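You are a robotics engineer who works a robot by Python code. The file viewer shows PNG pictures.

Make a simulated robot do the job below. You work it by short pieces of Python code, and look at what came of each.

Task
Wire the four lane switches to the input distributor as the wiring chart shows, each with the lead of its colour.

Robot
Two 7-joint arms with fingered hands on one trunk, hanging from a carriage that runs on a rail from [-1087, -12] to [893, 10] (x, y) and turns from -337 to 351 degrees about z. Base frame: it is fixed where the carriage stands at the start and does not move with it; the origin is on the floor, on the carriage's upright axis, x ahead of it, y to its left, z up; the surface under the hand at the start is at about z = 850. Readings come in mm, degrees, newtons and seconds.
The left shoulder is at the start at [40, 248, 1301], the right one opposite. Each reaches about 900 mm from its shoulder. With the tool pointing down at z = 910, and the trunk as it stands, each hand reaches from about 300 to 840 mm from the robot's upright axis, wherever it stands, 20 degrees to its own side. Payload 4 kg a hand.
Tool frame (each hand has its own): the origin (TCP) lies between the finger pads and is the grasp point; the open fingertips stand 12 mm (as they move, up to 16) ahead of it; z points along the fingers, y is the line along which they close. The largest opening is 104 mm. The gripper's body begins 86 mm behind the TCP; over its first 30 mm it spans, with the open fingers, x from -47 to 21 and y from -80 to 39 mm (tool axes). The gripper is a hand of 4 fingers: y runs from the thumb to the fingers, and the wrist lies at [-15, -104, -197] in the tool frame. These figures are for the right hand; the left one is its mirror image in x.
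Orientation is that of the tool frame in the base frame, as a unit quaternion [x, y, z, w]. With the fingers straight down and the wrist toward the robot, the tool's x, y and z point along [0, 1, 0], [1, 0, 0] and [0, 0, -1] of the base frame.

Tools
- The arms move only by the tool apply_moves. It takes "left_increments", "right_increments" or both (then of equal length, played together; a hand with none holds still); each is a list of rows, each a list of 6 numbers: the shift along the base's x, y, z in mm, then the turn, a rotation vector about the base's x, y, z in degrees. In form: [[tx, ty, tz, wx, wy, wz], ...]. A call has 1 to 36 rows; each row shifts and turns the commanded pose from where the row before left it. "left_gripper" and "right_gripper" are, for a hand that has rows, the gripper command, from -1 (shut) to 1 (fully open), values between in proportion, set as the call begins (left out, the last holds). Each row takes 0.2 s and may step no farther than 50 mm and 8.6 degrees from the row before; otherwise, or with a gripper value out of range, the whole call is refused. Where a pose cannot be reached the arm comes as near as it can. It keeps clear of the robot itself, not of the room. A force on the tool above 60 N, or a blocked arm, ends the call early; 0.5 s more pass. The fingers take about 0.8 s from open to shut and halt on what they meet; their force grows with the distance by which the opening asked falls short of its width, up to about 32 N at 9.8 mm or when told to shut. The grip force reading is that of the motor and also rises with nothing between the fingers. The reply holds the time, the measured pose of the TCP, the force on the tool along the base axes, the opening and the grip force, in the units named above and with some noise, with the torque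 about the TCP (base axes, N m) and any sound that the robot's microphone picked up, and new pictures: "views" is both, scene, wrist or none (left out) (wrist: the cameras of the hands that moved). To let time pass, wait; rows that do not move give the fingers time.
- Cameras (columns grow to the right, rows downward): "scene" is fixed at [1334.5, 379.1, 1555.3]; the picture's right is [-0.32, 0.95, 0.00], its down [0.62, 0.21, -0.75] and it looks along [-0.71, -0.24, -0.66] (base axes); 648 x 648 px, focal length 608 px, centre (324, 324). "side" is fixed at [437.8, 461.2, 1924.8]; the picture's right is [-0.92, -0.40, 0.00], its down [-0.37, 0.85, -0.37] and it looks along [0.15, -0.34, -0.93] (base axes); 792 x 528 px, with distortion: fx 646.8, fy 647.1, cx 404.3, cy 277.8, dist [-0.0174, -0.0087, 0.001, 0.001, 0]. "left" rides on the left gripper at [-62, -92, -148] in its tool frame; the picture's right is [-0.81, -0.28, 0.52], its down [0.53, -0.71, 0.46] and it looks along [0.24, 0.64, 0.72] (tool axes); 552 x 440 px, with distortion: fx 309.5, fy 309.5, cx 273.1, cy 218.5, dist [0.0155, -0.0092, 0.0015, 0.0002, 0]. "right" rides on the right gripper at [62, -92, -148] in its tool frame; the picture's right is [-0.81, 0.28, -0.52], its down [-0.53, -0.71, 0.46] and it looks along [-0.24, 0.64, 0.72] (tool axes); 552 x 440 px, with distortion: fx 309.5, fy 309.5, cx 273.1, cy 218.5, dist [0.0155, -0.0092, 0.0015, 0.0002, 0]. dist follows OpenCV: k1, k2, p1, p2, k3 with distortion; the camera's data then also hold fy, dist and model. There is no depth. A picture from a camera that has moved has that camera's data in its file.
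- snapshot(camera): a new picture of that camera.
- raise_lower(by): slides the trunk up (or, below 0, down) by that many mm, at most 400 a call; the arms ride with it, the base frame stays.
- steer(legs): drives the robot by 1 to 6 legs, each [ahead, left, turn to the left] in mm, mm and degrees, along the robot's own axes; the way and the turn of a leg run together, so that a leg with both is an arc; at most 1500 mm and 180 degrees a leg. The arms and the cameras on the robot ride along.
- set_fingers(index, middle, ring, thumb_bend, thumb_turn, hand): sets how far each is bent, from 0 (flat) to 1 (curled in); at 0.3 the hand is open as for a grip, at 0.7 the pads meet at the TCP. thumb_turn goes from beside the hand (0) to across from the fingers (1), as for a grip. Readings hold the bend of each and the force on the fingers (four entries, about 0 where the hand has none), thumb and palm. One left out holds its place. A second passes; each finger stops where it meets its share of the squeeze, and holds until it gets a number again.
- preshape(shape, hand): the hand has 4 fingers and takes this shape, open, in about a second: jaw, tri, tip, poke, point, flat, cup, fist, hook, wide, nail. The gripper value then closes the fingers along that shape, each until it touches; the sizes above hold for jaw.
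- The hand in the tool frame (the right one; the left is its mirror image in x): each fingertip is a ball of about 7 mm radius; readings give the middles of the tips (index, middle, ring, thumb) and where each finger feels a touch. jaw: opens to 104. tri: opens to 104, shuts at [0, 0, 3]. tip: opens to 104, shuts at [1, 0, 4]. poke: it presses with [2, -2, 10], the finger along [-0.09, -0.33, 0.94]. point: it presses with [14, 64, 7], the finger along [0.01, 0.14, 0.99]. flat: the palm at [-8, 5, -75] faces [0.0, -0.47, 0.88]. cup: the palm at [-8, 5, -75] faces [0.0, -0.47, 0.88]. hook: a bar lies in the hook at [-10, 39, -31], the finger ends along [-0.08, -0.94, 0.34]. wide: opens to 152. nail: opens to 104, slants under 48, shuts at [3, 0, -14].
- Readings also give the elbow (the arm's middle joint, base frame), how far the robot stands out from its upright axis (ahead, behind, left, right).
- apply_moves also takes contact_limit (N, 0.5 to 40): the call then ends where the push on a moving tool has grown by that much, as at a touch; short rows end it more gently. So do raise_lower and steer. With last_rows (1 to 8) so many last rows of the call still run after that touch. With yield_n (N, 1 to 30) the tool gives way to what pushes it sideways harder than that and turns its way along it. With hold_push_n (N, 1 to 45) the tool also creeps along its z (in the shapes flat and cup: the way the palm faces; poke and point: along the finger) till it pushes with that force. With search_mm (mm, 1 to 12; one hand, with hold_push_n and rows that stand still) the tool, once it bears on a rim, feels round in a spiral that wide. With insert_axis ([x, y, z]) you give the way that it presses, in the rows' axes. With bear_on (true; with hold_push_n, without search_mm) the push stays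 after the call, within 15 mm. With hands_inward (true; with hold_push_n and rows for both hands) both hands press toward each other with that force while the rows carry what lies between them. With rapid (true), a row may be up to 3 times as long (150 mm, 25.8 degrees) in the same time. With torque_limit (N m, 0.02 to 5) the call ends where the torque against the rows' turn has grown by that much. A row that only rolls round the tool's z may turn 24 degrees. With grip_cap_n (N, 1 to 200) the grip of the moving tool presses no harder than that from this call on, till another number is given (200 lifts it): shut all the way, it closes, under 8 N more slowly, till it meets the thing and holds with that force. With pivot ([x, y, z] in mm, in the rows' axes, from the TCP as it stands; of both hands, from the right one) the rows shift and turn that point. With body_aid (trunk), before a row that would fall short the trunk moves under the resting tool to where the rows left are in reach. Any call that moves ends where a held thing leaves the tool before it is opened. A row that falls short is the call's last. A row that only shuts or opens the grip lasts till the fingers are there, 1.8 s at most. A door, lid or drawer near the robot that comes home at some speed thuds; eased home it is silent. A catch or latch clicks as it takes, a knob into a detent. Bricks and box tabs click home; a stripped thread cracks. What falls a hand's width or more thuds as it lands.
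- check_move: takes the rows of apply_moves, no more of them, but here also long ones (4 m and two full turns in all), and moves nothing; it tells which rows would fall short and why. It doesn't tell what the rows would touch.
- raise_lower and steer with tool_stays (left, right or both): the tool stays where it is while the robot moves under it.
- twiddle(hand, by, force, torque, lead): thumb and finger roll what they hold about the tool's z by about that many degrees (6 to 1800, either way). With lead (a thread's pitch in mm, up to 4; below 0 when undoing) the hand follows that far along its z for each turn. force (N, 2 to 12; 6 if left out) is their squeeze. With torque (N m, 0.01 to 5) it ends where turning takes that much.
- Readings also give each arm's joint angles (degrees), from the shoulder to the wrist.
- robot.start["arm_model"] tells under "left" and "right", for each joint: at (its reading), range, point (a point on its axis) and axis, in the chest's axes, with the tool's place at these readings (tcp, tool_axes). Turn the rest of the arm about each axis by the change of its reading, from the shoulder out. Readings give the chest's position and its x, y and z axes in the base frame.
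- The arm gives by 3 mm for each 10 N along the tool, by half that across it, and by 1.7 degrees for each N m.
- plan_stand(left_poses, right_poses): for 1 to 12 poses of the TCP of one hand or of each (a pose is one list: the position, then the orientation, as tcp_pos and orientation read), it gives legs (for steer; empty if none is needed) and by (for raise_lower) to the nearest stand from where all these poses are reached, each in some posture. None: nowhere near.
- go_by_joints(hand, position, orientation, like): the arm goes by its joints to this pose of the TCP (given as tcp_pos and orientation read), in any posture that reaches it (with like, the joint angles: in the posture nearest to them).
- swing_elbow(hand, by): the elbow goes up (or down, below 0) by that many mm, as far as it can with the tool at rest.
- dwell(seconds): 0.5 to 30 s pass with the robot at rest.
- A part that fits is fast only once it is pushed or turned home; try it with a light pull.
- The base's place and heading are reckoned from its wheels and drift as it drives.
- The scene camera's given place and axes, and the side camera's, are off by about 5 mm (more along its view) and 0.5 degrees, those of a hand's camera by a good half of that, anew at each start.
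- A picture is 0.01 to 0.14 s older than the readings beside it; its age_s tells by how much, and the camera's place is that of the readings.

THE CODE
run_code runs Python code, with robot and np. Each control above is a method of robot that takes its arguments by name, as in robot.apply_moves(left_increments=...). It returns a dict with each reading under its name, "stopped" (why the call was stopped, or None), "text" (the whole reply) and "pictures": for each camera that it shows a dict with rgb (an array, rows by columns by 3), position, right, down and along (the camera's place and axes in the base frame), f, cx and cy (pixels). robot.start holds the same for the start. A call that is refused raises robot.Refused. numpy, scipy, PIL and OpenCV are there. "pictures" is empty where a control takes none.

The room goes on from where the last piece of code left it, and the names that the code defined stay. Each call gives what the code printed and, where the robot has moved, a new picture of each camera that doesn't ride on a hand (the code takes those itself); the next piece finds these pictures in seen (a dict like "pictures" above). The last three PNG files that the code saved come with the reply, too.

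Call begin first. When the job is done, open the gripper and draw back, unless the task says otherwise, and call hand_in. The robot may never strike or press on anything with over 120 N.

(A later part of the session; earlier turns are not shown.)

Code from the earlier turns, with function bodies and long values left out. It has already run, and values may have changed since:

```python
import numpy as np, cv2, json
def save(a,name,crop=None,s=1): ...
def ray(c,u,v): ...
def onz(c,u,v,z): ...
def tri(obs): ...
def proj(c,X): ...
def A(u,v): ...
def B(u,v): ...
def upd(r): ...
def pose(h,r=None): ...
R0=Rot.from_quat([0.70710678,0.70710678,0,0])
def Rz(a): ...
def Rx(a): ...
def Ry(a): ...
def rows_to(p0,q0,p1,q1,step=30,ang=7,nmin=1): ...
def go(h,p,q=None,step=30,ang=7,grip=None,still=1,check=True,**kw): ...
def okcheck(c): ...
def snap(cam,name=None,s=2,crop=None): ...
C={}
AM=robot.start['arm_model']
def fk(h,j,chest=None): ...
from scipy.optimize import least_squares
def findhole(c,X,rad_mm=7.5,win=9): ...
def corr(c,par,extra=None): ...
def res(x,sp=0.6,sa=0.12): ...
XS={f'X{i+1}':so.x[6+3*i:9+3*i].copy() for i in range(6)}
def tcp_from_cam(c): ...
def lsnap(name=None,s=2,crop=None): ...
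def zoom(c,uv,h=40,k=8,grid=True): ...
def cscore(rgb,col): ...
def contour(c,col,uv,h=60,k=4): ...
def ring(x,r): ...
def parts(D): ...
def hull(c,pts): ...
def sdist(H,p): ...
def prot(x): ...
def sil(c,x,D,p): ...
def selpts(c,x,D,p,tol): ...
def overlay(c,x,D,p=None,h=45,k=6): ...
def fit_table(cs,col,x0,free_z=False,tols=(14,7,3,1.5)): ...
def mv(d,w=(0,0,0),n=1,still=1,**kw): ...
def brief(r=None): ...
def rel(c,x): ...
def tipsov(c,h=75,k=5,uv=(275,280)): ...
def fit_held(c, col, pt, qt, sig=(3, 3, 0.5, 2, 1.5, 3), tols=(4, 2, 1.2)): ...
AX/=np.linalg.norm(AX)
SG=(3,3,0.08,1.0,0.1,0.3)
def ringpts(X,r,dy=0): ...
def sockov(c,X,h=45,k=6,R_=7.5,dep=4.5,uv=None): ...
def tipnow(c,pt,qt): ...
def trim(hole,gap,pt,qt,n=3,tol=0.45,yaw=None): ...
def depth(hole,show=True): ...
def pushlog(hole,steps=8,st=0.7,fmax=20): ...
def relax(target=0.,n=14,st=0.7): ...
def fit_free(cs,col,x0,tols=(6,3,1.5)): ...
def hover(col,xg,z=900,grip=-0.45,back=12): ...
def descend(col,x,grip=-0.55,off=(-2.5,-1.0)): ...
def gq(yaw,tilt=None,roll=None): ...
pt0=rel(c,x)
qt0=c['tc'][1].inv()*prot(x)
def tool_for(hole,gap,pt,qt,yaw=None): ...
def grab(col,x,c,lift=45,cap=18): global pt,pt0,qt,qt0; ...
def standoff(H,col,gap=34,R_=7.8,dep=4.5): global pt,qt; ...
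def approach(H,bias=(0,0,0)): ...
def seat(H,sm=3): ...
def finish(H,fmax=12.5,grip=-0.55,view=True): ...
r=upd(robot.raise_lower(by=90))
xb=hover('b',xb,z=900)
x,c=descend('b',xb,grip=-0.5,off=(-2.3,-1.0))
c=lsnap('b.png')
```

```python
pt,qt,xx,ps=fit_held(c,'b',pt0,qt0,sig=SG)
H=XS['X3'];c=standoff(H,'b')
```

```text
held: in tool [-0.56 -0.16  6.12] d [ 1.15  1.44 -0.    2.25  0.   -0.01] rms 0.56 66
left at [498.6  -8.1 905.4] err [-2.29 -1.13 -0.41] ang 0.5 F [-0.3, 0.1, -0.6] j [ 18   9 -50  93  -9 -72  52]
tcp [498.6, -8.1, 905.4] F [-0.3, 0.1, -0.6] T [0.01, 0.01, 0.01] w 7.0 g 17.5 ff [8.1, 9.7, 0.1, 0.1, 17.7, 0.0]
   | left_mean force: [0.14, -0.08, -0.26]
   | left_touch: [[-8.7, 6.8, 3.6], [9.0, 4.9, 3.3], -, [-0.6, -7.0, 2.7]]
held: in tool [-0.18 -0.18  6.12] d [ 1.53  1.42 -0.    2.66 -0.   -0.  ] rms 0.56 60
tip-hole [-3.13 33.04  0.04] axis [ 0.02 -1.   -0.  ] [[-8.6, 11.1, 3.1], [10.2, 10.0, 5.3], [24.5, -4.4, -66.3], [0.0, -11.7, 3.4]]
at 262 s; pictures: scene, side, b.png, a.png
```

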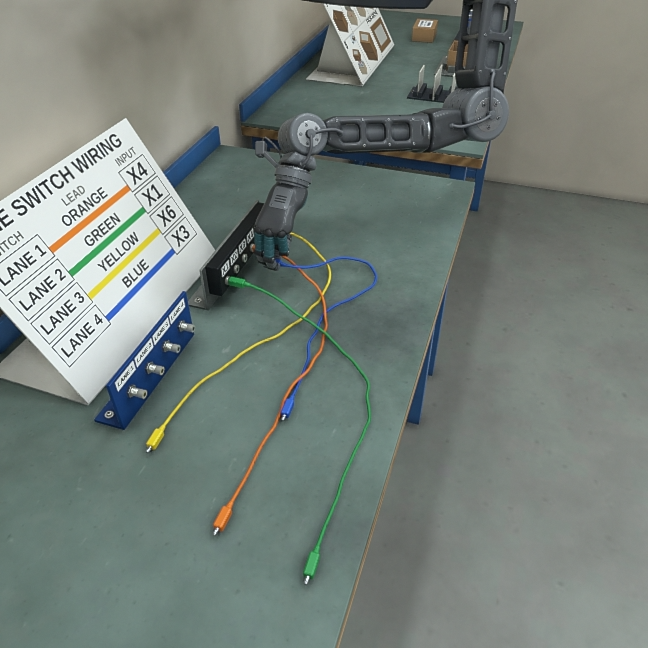

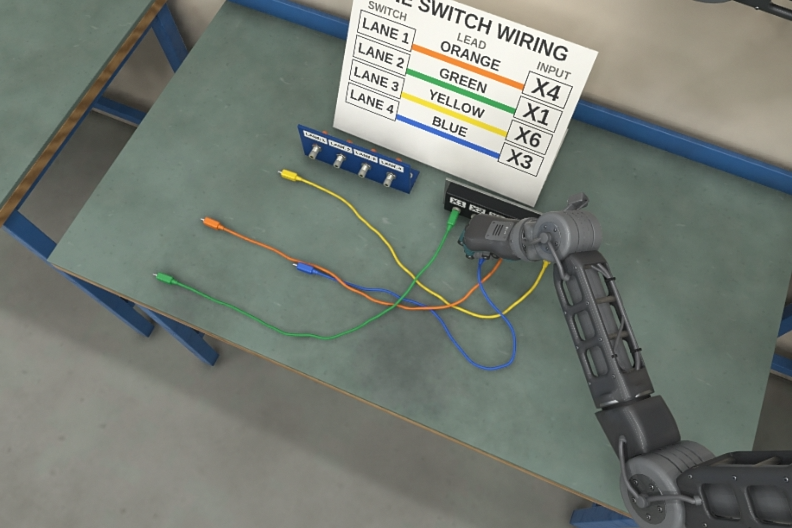

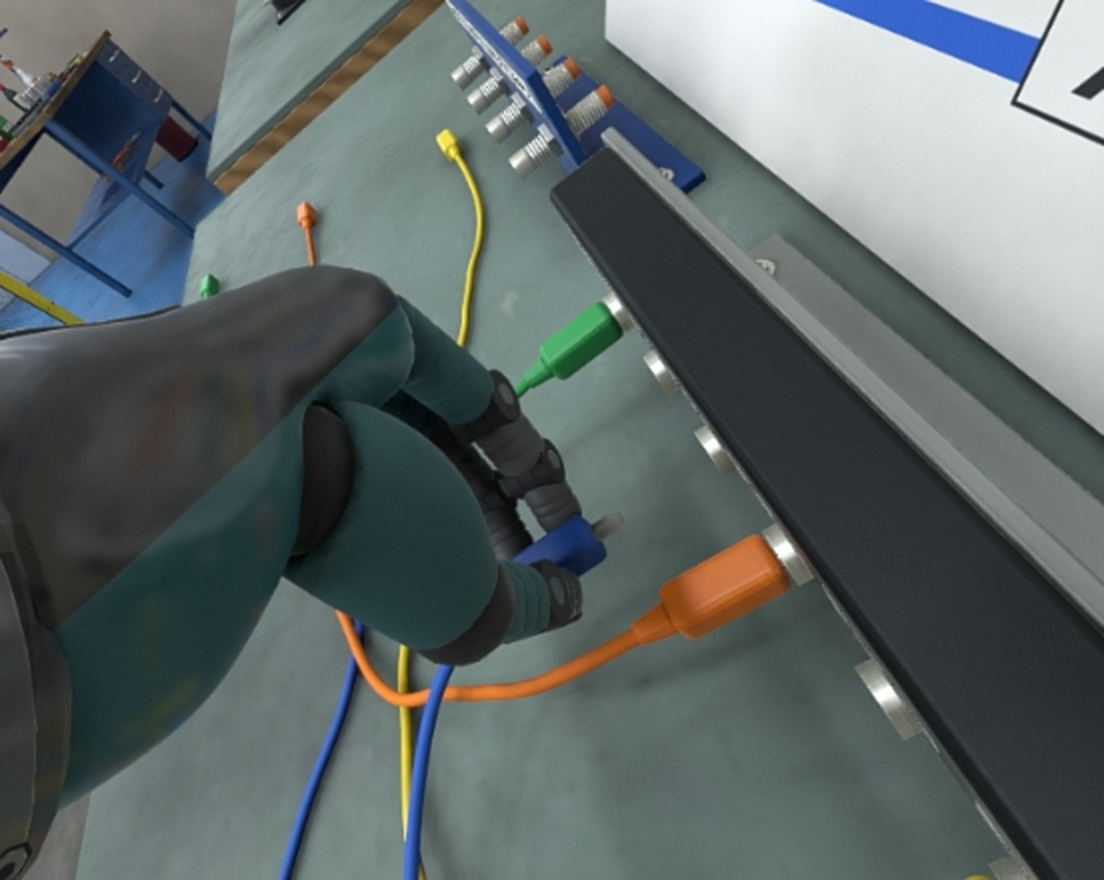

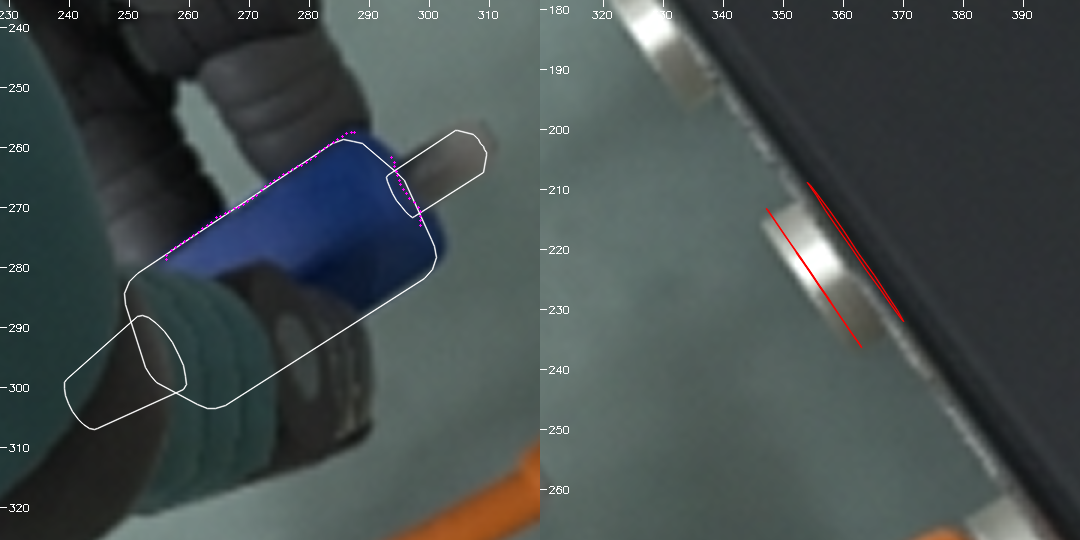

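```python
pt[0]-=1.2
e=approach(H,(0.8,0,0.3))
c=lsnap('b.png')
```

```text
tip-hole [-3.17 31.84  0.06]
  tip-hole [2.58 7.3  0.49]
  tip-hole [0.46 6.4  1.4 ]
  tip-hole [ 1.58  6.42 -0.08]
mean [2.34 6.7  0.9 ]
STOPPED: stopped in row 9 (left hand): the force on the tool changed by as much as was asked; the commanded pose now lies on the row's line, as far along as the tool got
tcp [500.9, -40.8, 905.6] F [-0.4, -0.1, 0.4] T [0.0, 0.01, 0.05] w 6.0 g 17.5 ff [7.8, 9.4, 0.0, 0.0, 16.8, 0.1]
   | left_touch: [[-10.1, 6.6, 3.0], [8.9, 4.5, 3.7], -, [-0.9, -7.3, 3.5]]
   | stopped in row 9 (left hand): the force on the tool changed by as much as was asked; the commanded pose now lies on the row's line, as far along as the tool got
  tip-hole [-0.29 -0.4  -0.29]
at 267 s; pictures: scene, side, a.png, b.png
```

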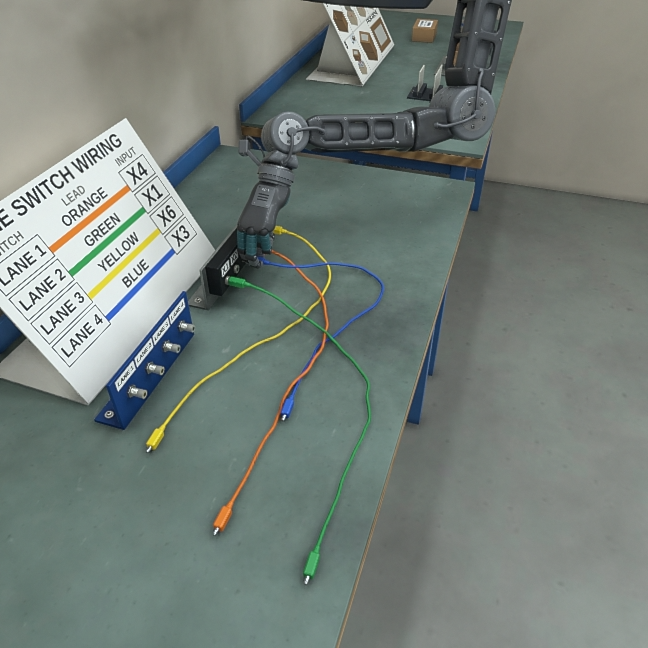

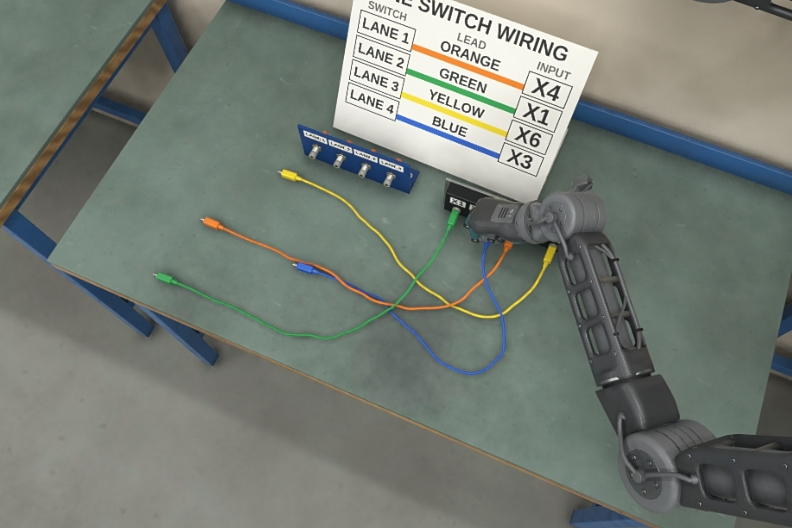

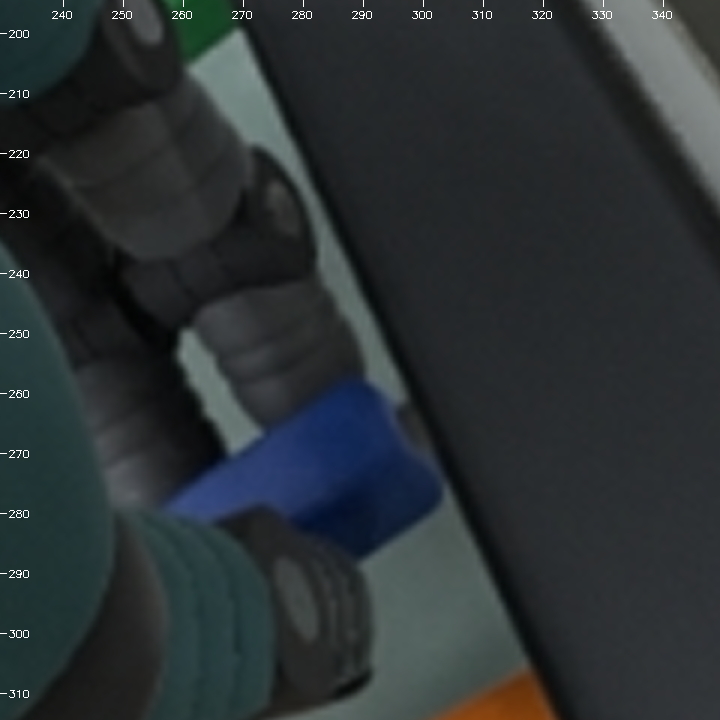

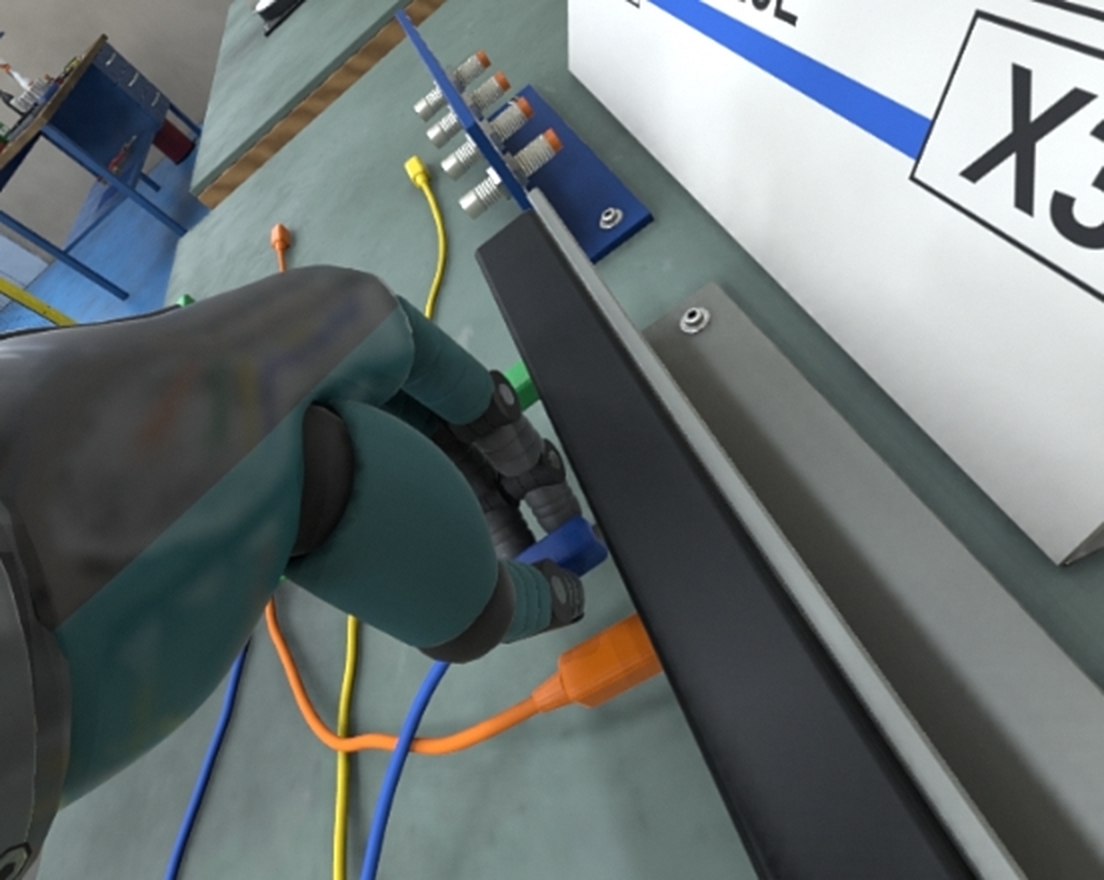

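```python
r=seat(H)
```

```text
tcp [502.6, -44.3, 905.5] F [0.7, 7.2, 0.8] T [0.02, -0.04, 0.0] w 5.5 g 22.0 ff [9.7, 11.8, 0.1, 0.0, 21.0, 0.0]
   | left_mean force: [-0.83, 5.49, 1.08]
   | left_touch: [[-9.0, 5.8, 3.2], [8.0, 5.0, 4.2], -, [-0.5, -6.9, 3.7]]
   | the left tool went since the first touch: [-0.3, -2.6, 0.2]
  tip-hole [-1.09 -3.47 -0.02]
[[-8.6, 11.1, 3.1], [7.9, 7.9, 4.5], [24.5, -4.4, -66.3], [-1.1, -11.7, 3.3]]
at 284 s; pictures: scene, side, b.png
```

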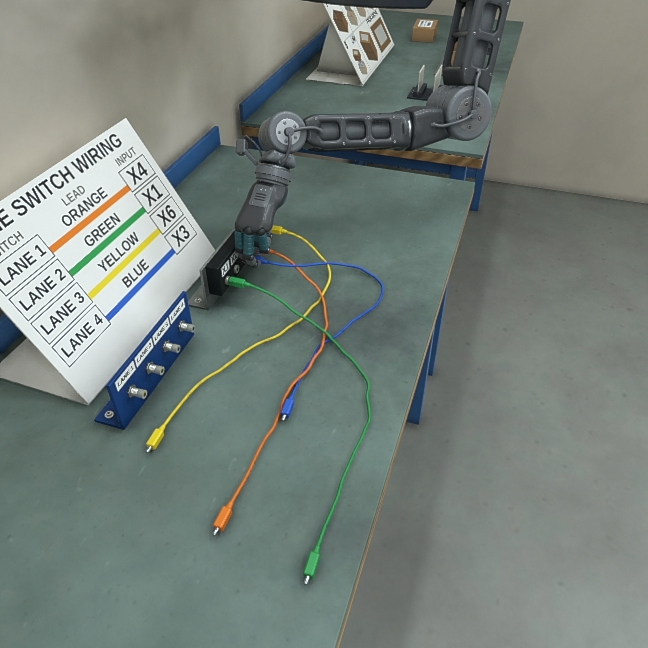

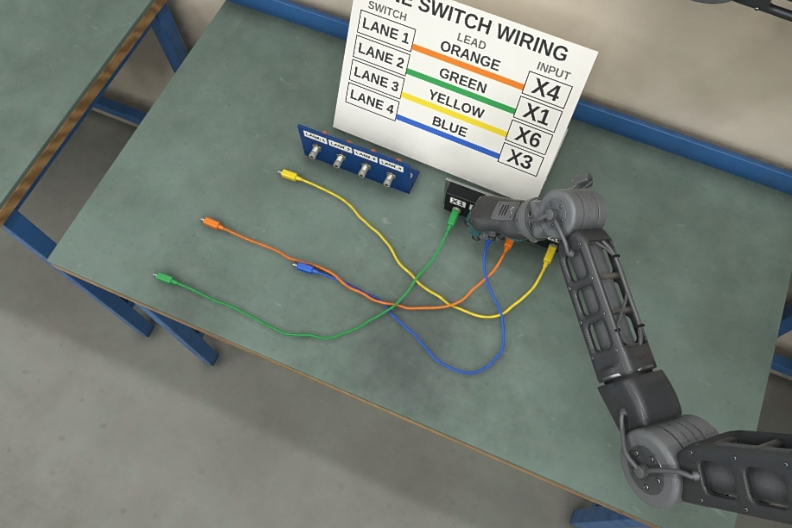

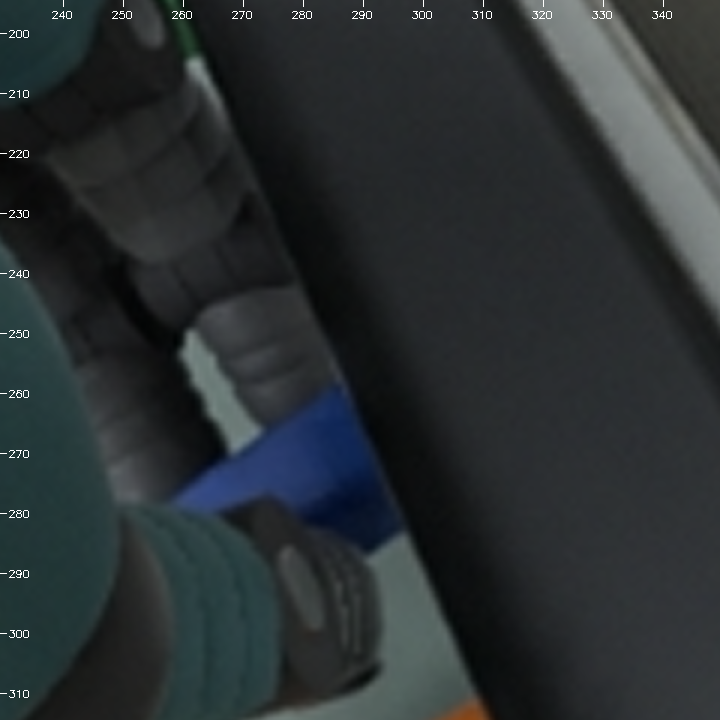

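```python
c=pushlog(H,10,st=1.0,fmax=14)
save(zoom(c,(290,255),60,6)[0],'a.png');brief()
```

```text
0 e [-0.86 -5.51 -0.73] F [-0.85, 7.52, 1.31] T [0.03, 0.02, -0.08] ff [10.4, 10.3, 0.0, 0.0, 21.1, 0.0] []
1 e [-0.71 -5.07 -0.52] F [-0.85, 9.08, 1.28] T [0.0, 0.0, -0.01] ff [10.0, 11.6, 0.0, 0.0, 22.1, 0.1] []
2 e [-1.25 -6.82 -1.2 ] F [-0.28, 9.19, 1.48] T [0.01, 0.0, -0.03] ff [10.4, 11.7, 0.0, 0.1, 22.0, 0.1] ['heard: snap']
3 e [-0.96 -7.05 -1.11] F [-0.08, 8.14, 1.01] T [0.02, 0.04, 0.04] ff [10.0, 11.9, 0.0, 0.0, 21.5, 0.0] []
4 e [-0.73 -8.88  0.29] F [0.55, 9.44, 0.47] T [0.03, -0.01, 0.04] ff [10.4, 12.0, 0.1, 0.0, 21.3, 0.0] []
5 e [-0.74 -9.19  0.4 ] F [0.55, 10.14, 1.1] T [-0.02, -0.01, 0.03] ff [10.9, 12.2, 0.0, 0.0, 21.2, 0.0] []
6 e [ 0.24 -8.58  0.84] F [-0.46, 11.46, 1.34] T [0.0, -0.04, 0.05] ff [11.3, 12.2, 0.0, 0.1, 21.5, 0.0] []
7 e [ 0.21 -8.41 -0.89] F [-0.54, 13.65, 2.79] T [-0.06, -0.05, 0.1] ff [12.8, 12.3, 0.1, 0.1, 22.1, 0.0] []
tcp [501.3, -48.7, 905.0] F [-0.2, 14.7, 3.2] T [-0.06, -0.05, 0.1] w 5.8 g 22.0 ff [12.8, 12.3, 0.1, 0.1, 22.1, 0.0]
   | left_mean force: [-0.54, 13.65, 2.79]
   | left_touch: [[-8.7, 5.4, 2.9], [9.2, 6.2, 4.2], -, [0.7, -7.1, 3.6]]
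at 290 s; pictures: scene, side, a.png
```

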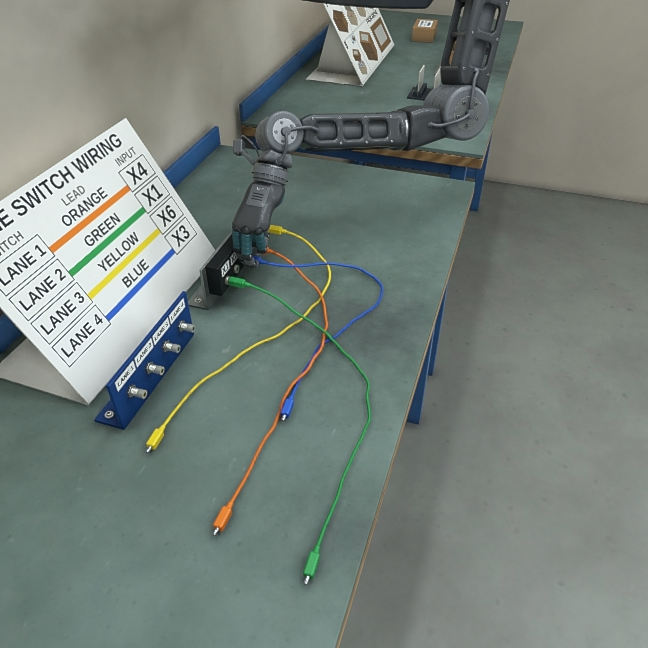

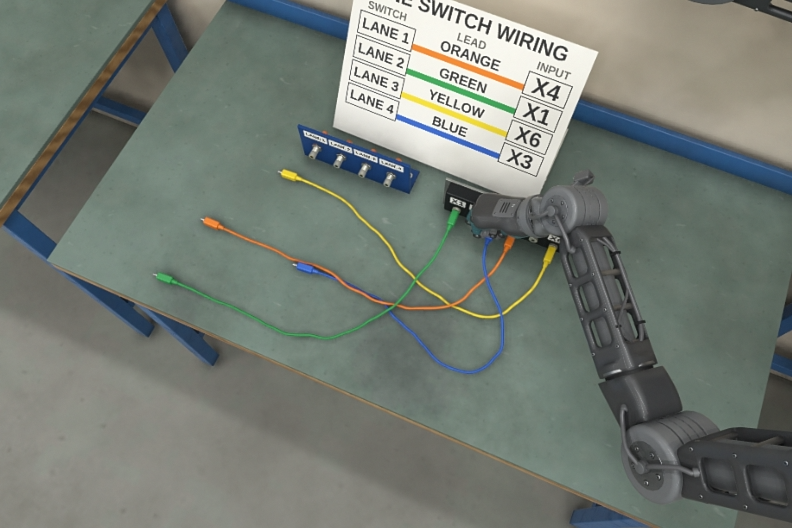

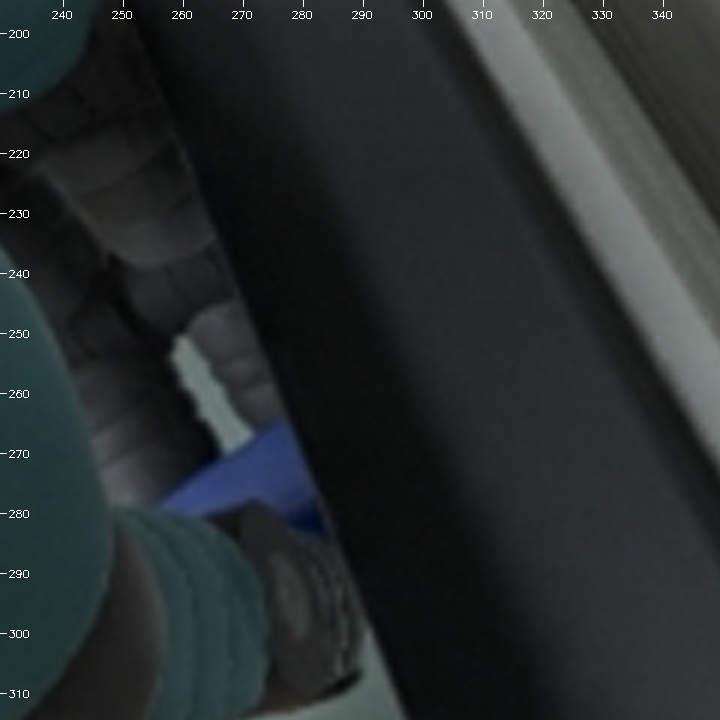

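```python
relax(-2.3);depth(H)
mv(AX*1.0,still=2)
mv([0,0,0],still=4,left_gripper=-0.62);brief()
mv([0,3,35],n=7,contact_limit=4);brief()
go('left',[H[0]+10,H[1]+60,935],gq(-90,1,3),still=3)
ca=lsnap('b.png');save(np.hstack([zoom(ca,proj(ca,XS[k])[0],30,8)[0] for k in('X1','X3','X4')]),'a.png')
```

```text
back 2.0 [501.2, -48.5, 905.3] [1.06, 11.39, 1.34] []
  back 2.0 [501.1, -48.3, 905.2] [1.38, 8.51, 1.05] []
  back 2.0 [501.0, -47.9, 905.3] [0.51, 6.16, 1.45] []
  back 2.0 [501.6, -48.9, 905.9] [1.99, 3.19, 0.41] []
  back 1.4 [501.4, -48.8, 906.1] [2.13, 0.79, -0.27] []
  back 0.8 [501.4, -48.6, 906.0] [1.57, -0.98, -0.7] []
  back 0.5 [500.5, -46.7, 904.6] [1.57, -2.19, -0.23] []
  tip-hole [-1.15 -8.14 -0.32]
tcp [499.6, -47.3, 907.2] F [0.6, 0.1, -0.2] T [-0.05, 0.0, -0.01] w 20.1 g 0.0 ff [0.4, 0.0, 0.0, 0.0, 0.3, 0.0]
   | left_mean force: [0.78, -0.37, 0.19]
   | left_touch: [[-19.8, 34.2, -35.0], -, -, -]
tcp [500.6, -44.7, 940.5] F [-0.5, -0.2, 0.0] T [-0.01, 0.01, 0.01] w 20.1 g 0.0 ff [0.0, 0.1, 0.1, 0.0, 0.0, 0.0]
left at [508.9  -7.3 937.4] err [-2.44 -1.58  2.4 ] ang 0.1 F [0.0, -0.5, 0.6] j [ 18   8 -48  96 -11 -75  51]
at 302 s; pictures: scene, side, b.png, a.png
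```

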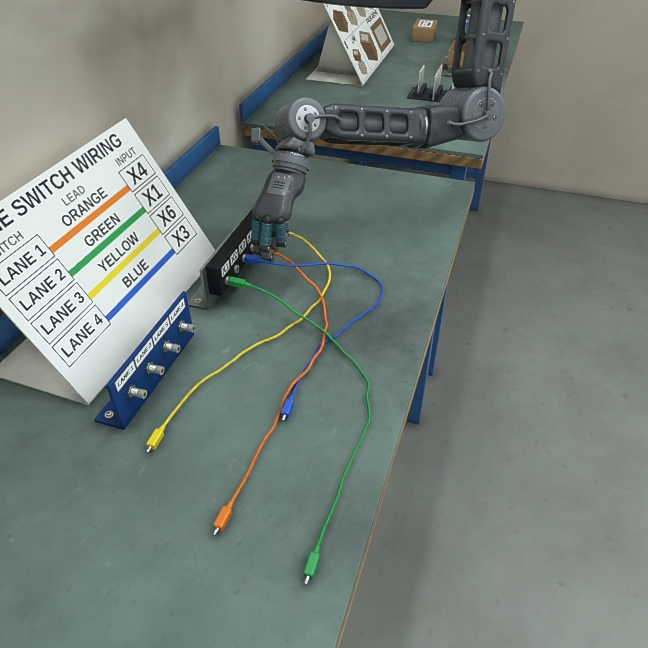

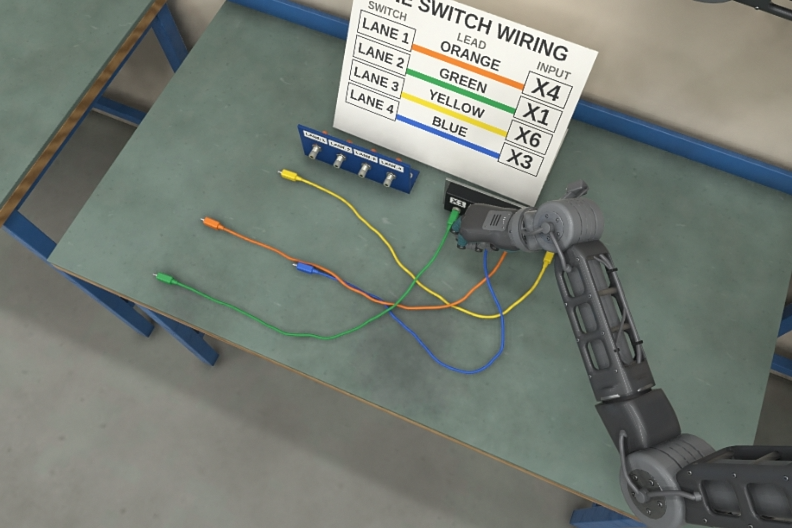

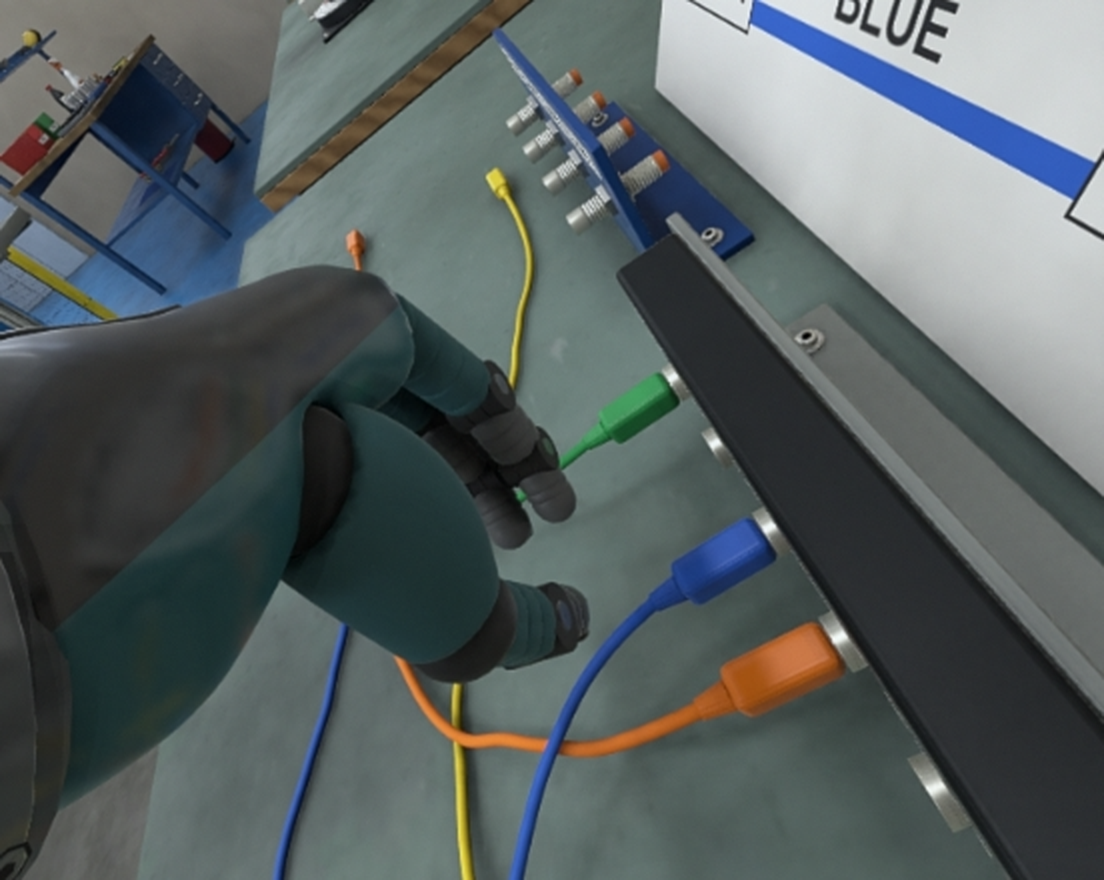

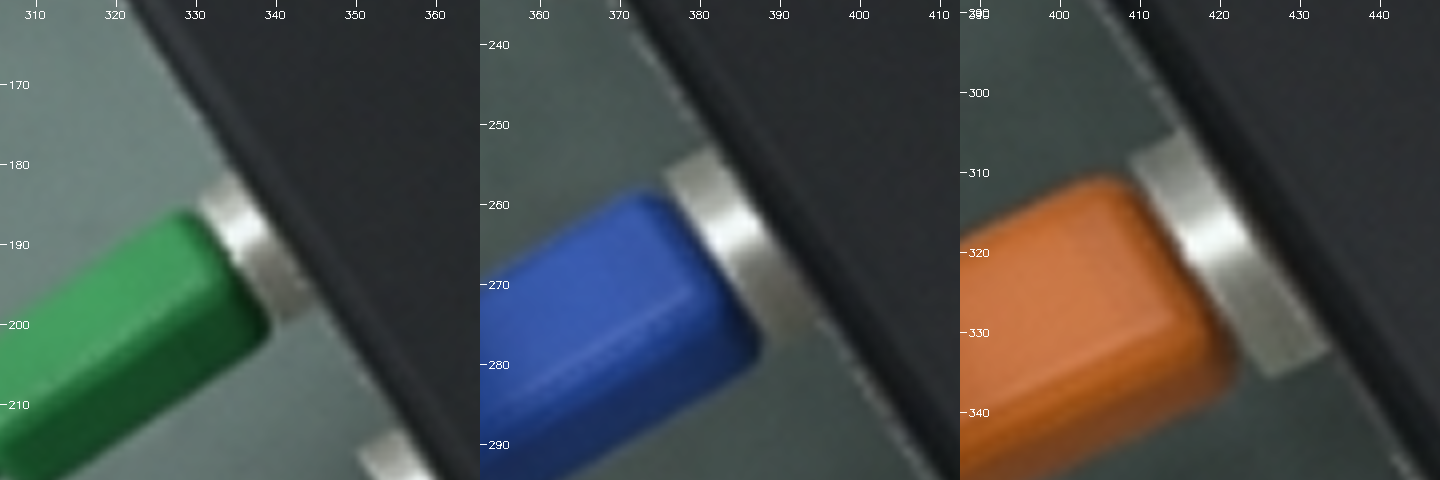

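```python
go('left',[500,120,1000],gq(-90))
lim=np.array(AM['left']['range'])
def ik(p,q,base,head,hz,j0=None):
    Rb=Rz(head);pl=Rb.inv().apply(np.array(p)-[base,0,hz]);ql=Rb.inv()*q
    best=None
    for j in ([j0] if j0 is not None else [[30,20,-45,90,0,-80,100],[50,50,-60,80,-30,-90,140],[40,10,-20,80,-10,-90,100]]):
        def f(j):
            t,qq,pts=fk('left',j,[0,0,0])
            m=np.minimum(j-lim[:,0],lim[:,1]-j)
            return np.r_[t-pl,(qq*ql.inv()).as_rotvec(degrees=True)*5,0.05*np.maximum(0,30-m)]
        s=least_squares(f,np.clip(j,lim[:,0]+1,lim[:,1]-1),bounds=(lim[:,0],lim[:,1]),max_nfev=40)
        if best is None or s.cost<best.cost:best=s
    m=np.minimum(best.x-lim[:,0],lim[:,1]-best.x).min()
    return best.x,np.linalg.norm(best.fun[:6]),m,Rb.apply(fk('left',best.x,[0,0,0])[2][3])+[base,0,hz]
T={'g':([999,244,862],gq(3)),'o':([975,110,862],gq(-5)),'b':([780,126,862],gq(0)),'y':([897,-25,862],gq(-10)),'L1':([858,-48,906],gq(-90)),'L4':([708,-48,906],gq(-90))}
for base,head,hz in[(450,0,1300),(450,0,1390),(520,0,1390),(520,20,1390),(550,35,1390)]:
    print(base,head,hz)
    for k,(p,q) in T.items():
        j,e,m,el=ik(p,q,base,head,hz,[40,25,-50,85,-10,-90,110 if k[0]!='L' else 50]);print('  ',k,np.round(j).astype(int),'err %.1f margin %.0f'%(e,m),np.round(el))
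ps_=[list(map(float,np.r_[p,q.as_quat()])) for p,q in T.values()]
print(robot.plan_stand(left_poses=ps_)['text'])
```

```text
left at [503.9 118.9 995.6] err [ 3.9 -1.1 -4.4] ang 0.3 F [-1.0, 0.2, 0.7] j [ 16  26 -38 114   6 -80  45]
450 0 1300
   g [  57   29  -80   78   40 -108  142] err 0.1 margin 7 [ 745.  379. 1144.]
   o [  71   13 -102   76   57 -103  154] err 0.1 margin 12 [ 792.  294. 1187.]
   b [  55   30  -95  111   50 -115  172] err 33.5 margin 0 [ 731.  383. 1127.]
   y [  68   -4 -104   73   60 -108  162] err 0.0 margin 7 [ 786.  198. 1174.]
   L1 [ 45  18 -83 112  10 -94  85] err 0.0 margin 21 [ 719.  321. 1079.]
   L4 [   1   12  -71  127  -31 -100   63] err 0.1 margin 15 [507. 287. 977.]
450 0 1390
   g [  44   20  -68   63   23 -100  135] err 0.1 margin 15 [ 718.  334. 1173.]
   o [ 57   8 -95  60  42 -98 148] err 0.1 margin 17 [ 761.  263. 1209.]
   b [  40   24  -91   99   34 -115  171] err 0.0 margin 0 [ 690.  351. 1154.]
   y [  53   -8  -99   57   42 -103  155] err 0.0 margin 12 [ 742.  175. 1197.]
   L1 [ 26  15 -73 101  -7 -82  75] err 0.0 margin 33 [ 637.  304. 1105.]
   L4 [  1  16 -73 115 -30 -88  72] err 0.0 margin 27 [ 504.  308. 1070.]
520 0 1390
   g [  45   30  -80   82   32 -103  148] err 0.0 margin 12 [ 772.  386. 1185.]
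   o [  55   15  -98   78   43 -103  158] err 0.0 margin 12 [ 821.  301. 1202.]
   b [  32   28  -90  107   27 -115  172] err 23.0 margin 0 [ 717.  375. 1134.]
   y [  38   -3  -85   72   21 -115  154] err 0.0 margin 0 [ 760.  202. 1137.]
   L1 [ 15  16 -73 109 -17 -87  75] err 0.0 margin 28 [ 654.  309. 1084.]
   L4 [ -2  18 -81 118 -37 -92  78] err 0.1 margin 23 [ 551.  318. 1072.]
520 20 1390
   g [ 51   3 -86  58  28 -97 135] err 0.1 margin 18 [ 717.  323. 1188.]
   o [  57  -11 -105   55   43  -96  145] err 0.0 margin 12 [ 746.  250. 1212.]
   b [ -16  -10  -44   97  -54 -103  107] err 0.0 margin 12 [ 436.  154. 1080.]
   y [  42  -23  -99   53   25 -105  146] err 0.0 margin 0 [ 701.  166. 1172.]
   L1 [ 30   5 -90  99  -6 -81  74] err 0.0 margin 28 [ 626.  300. 1107.]
   L4 [  3  14 -88 114 -31 -85  67] err 0.0 margin 30 [ 472.  297. 1068.]
550 35 1390
   g [ 54 -13 -98  47  33 -91 132] err 0.0 margin 10 [ 703.  285. 1206.]
   o [ 45 -23 -97  47  21 -96 132] err 0.0 margin 0 [ 693.  214. 1185.]
   b [  -6   -3  -62   94  -42 -108  110] err 0.1 margin 7 [ 448.  181. 1067.]
   y [  23  -23  -90   61   -6 -106  130] err 23.4 margin 0 [ 621.  164. 1126.]
   L1 [ 20  -1 -90  97 -11 -76  60] err 0.0 margin 22 [ 554.  262. 1087.]
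   L4 [  2  14 -94 115 -30 -80  60] err 0.0 margin 29 [ 422.  273. 1068.]
legs: [[370.1, 4.0, 0.0], [0.0, 0.0, -15.0]]
by: -200.0
at 304 s; pictures: scene, side
```

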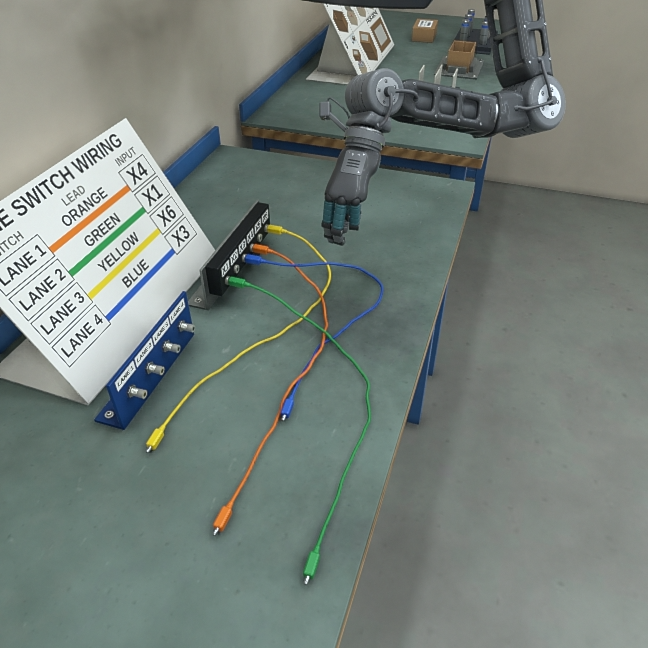

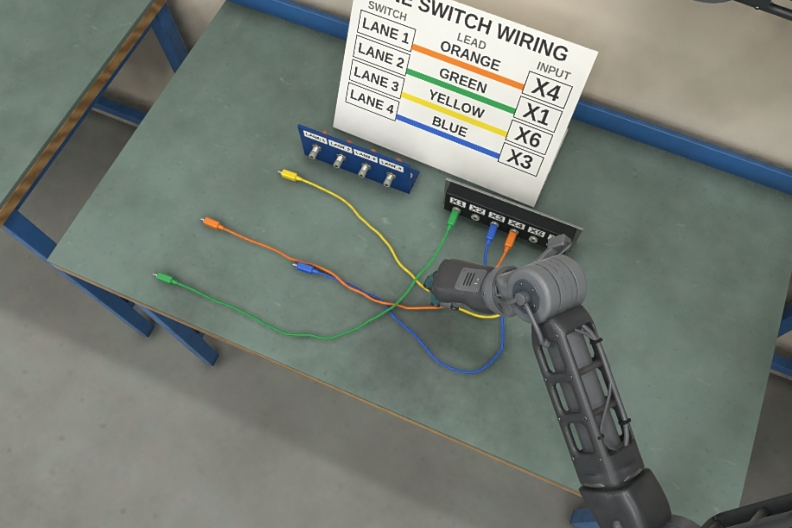

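```python
r=upd(robot.steer(legs=[[300,0,0]]));print(r['robot x, y, heading'],r['left_tcp_pos'],r['right_tcp_pos'],r['right_force'],r['right_elbow'])
go('left',[760,190,940],gq(-90),still=3)
C['b1']=lsnap('a.png')
go('left',[760,20,945],Rz(-35)*Rx(-20)*R0,still=3)
C['l1']=lsnap('b.png')
go('left',[830,20,940],Rz(-70)*R0,still=3)
C['l2']=lsnap('c.png')
```

```text
[295.1, 4.0, -0.7] [799.8, 115.8, 994.5] [1108.6, -192.4, 1486.1] [0.0, -0.2, -0.8] [652.9, -259.9, 1374.6]
left at [757.7 191.1 940.6] err [-2.3  1.1  0.6] ang 0.1 F [-0.4, -0.6, 0.4] j [  3  38 -33 118   8 -68  46]
left at [762.1  18.5 945.2] err [ 2.1 -1.5  0.2] ang 0.3 F [0.6, 0.6, -0.6] j [ 20  28 -44 101  45 -56  14]
left at [831.   21.9 940. ] err [1.  1.9 0. ] ang 0.3 F [0.4, 0.7, 0.3] j [ 37  23 -53  83  60 -59 -32]
at 311 s; pictures: scene, side, a.png, b.png, c.png
```

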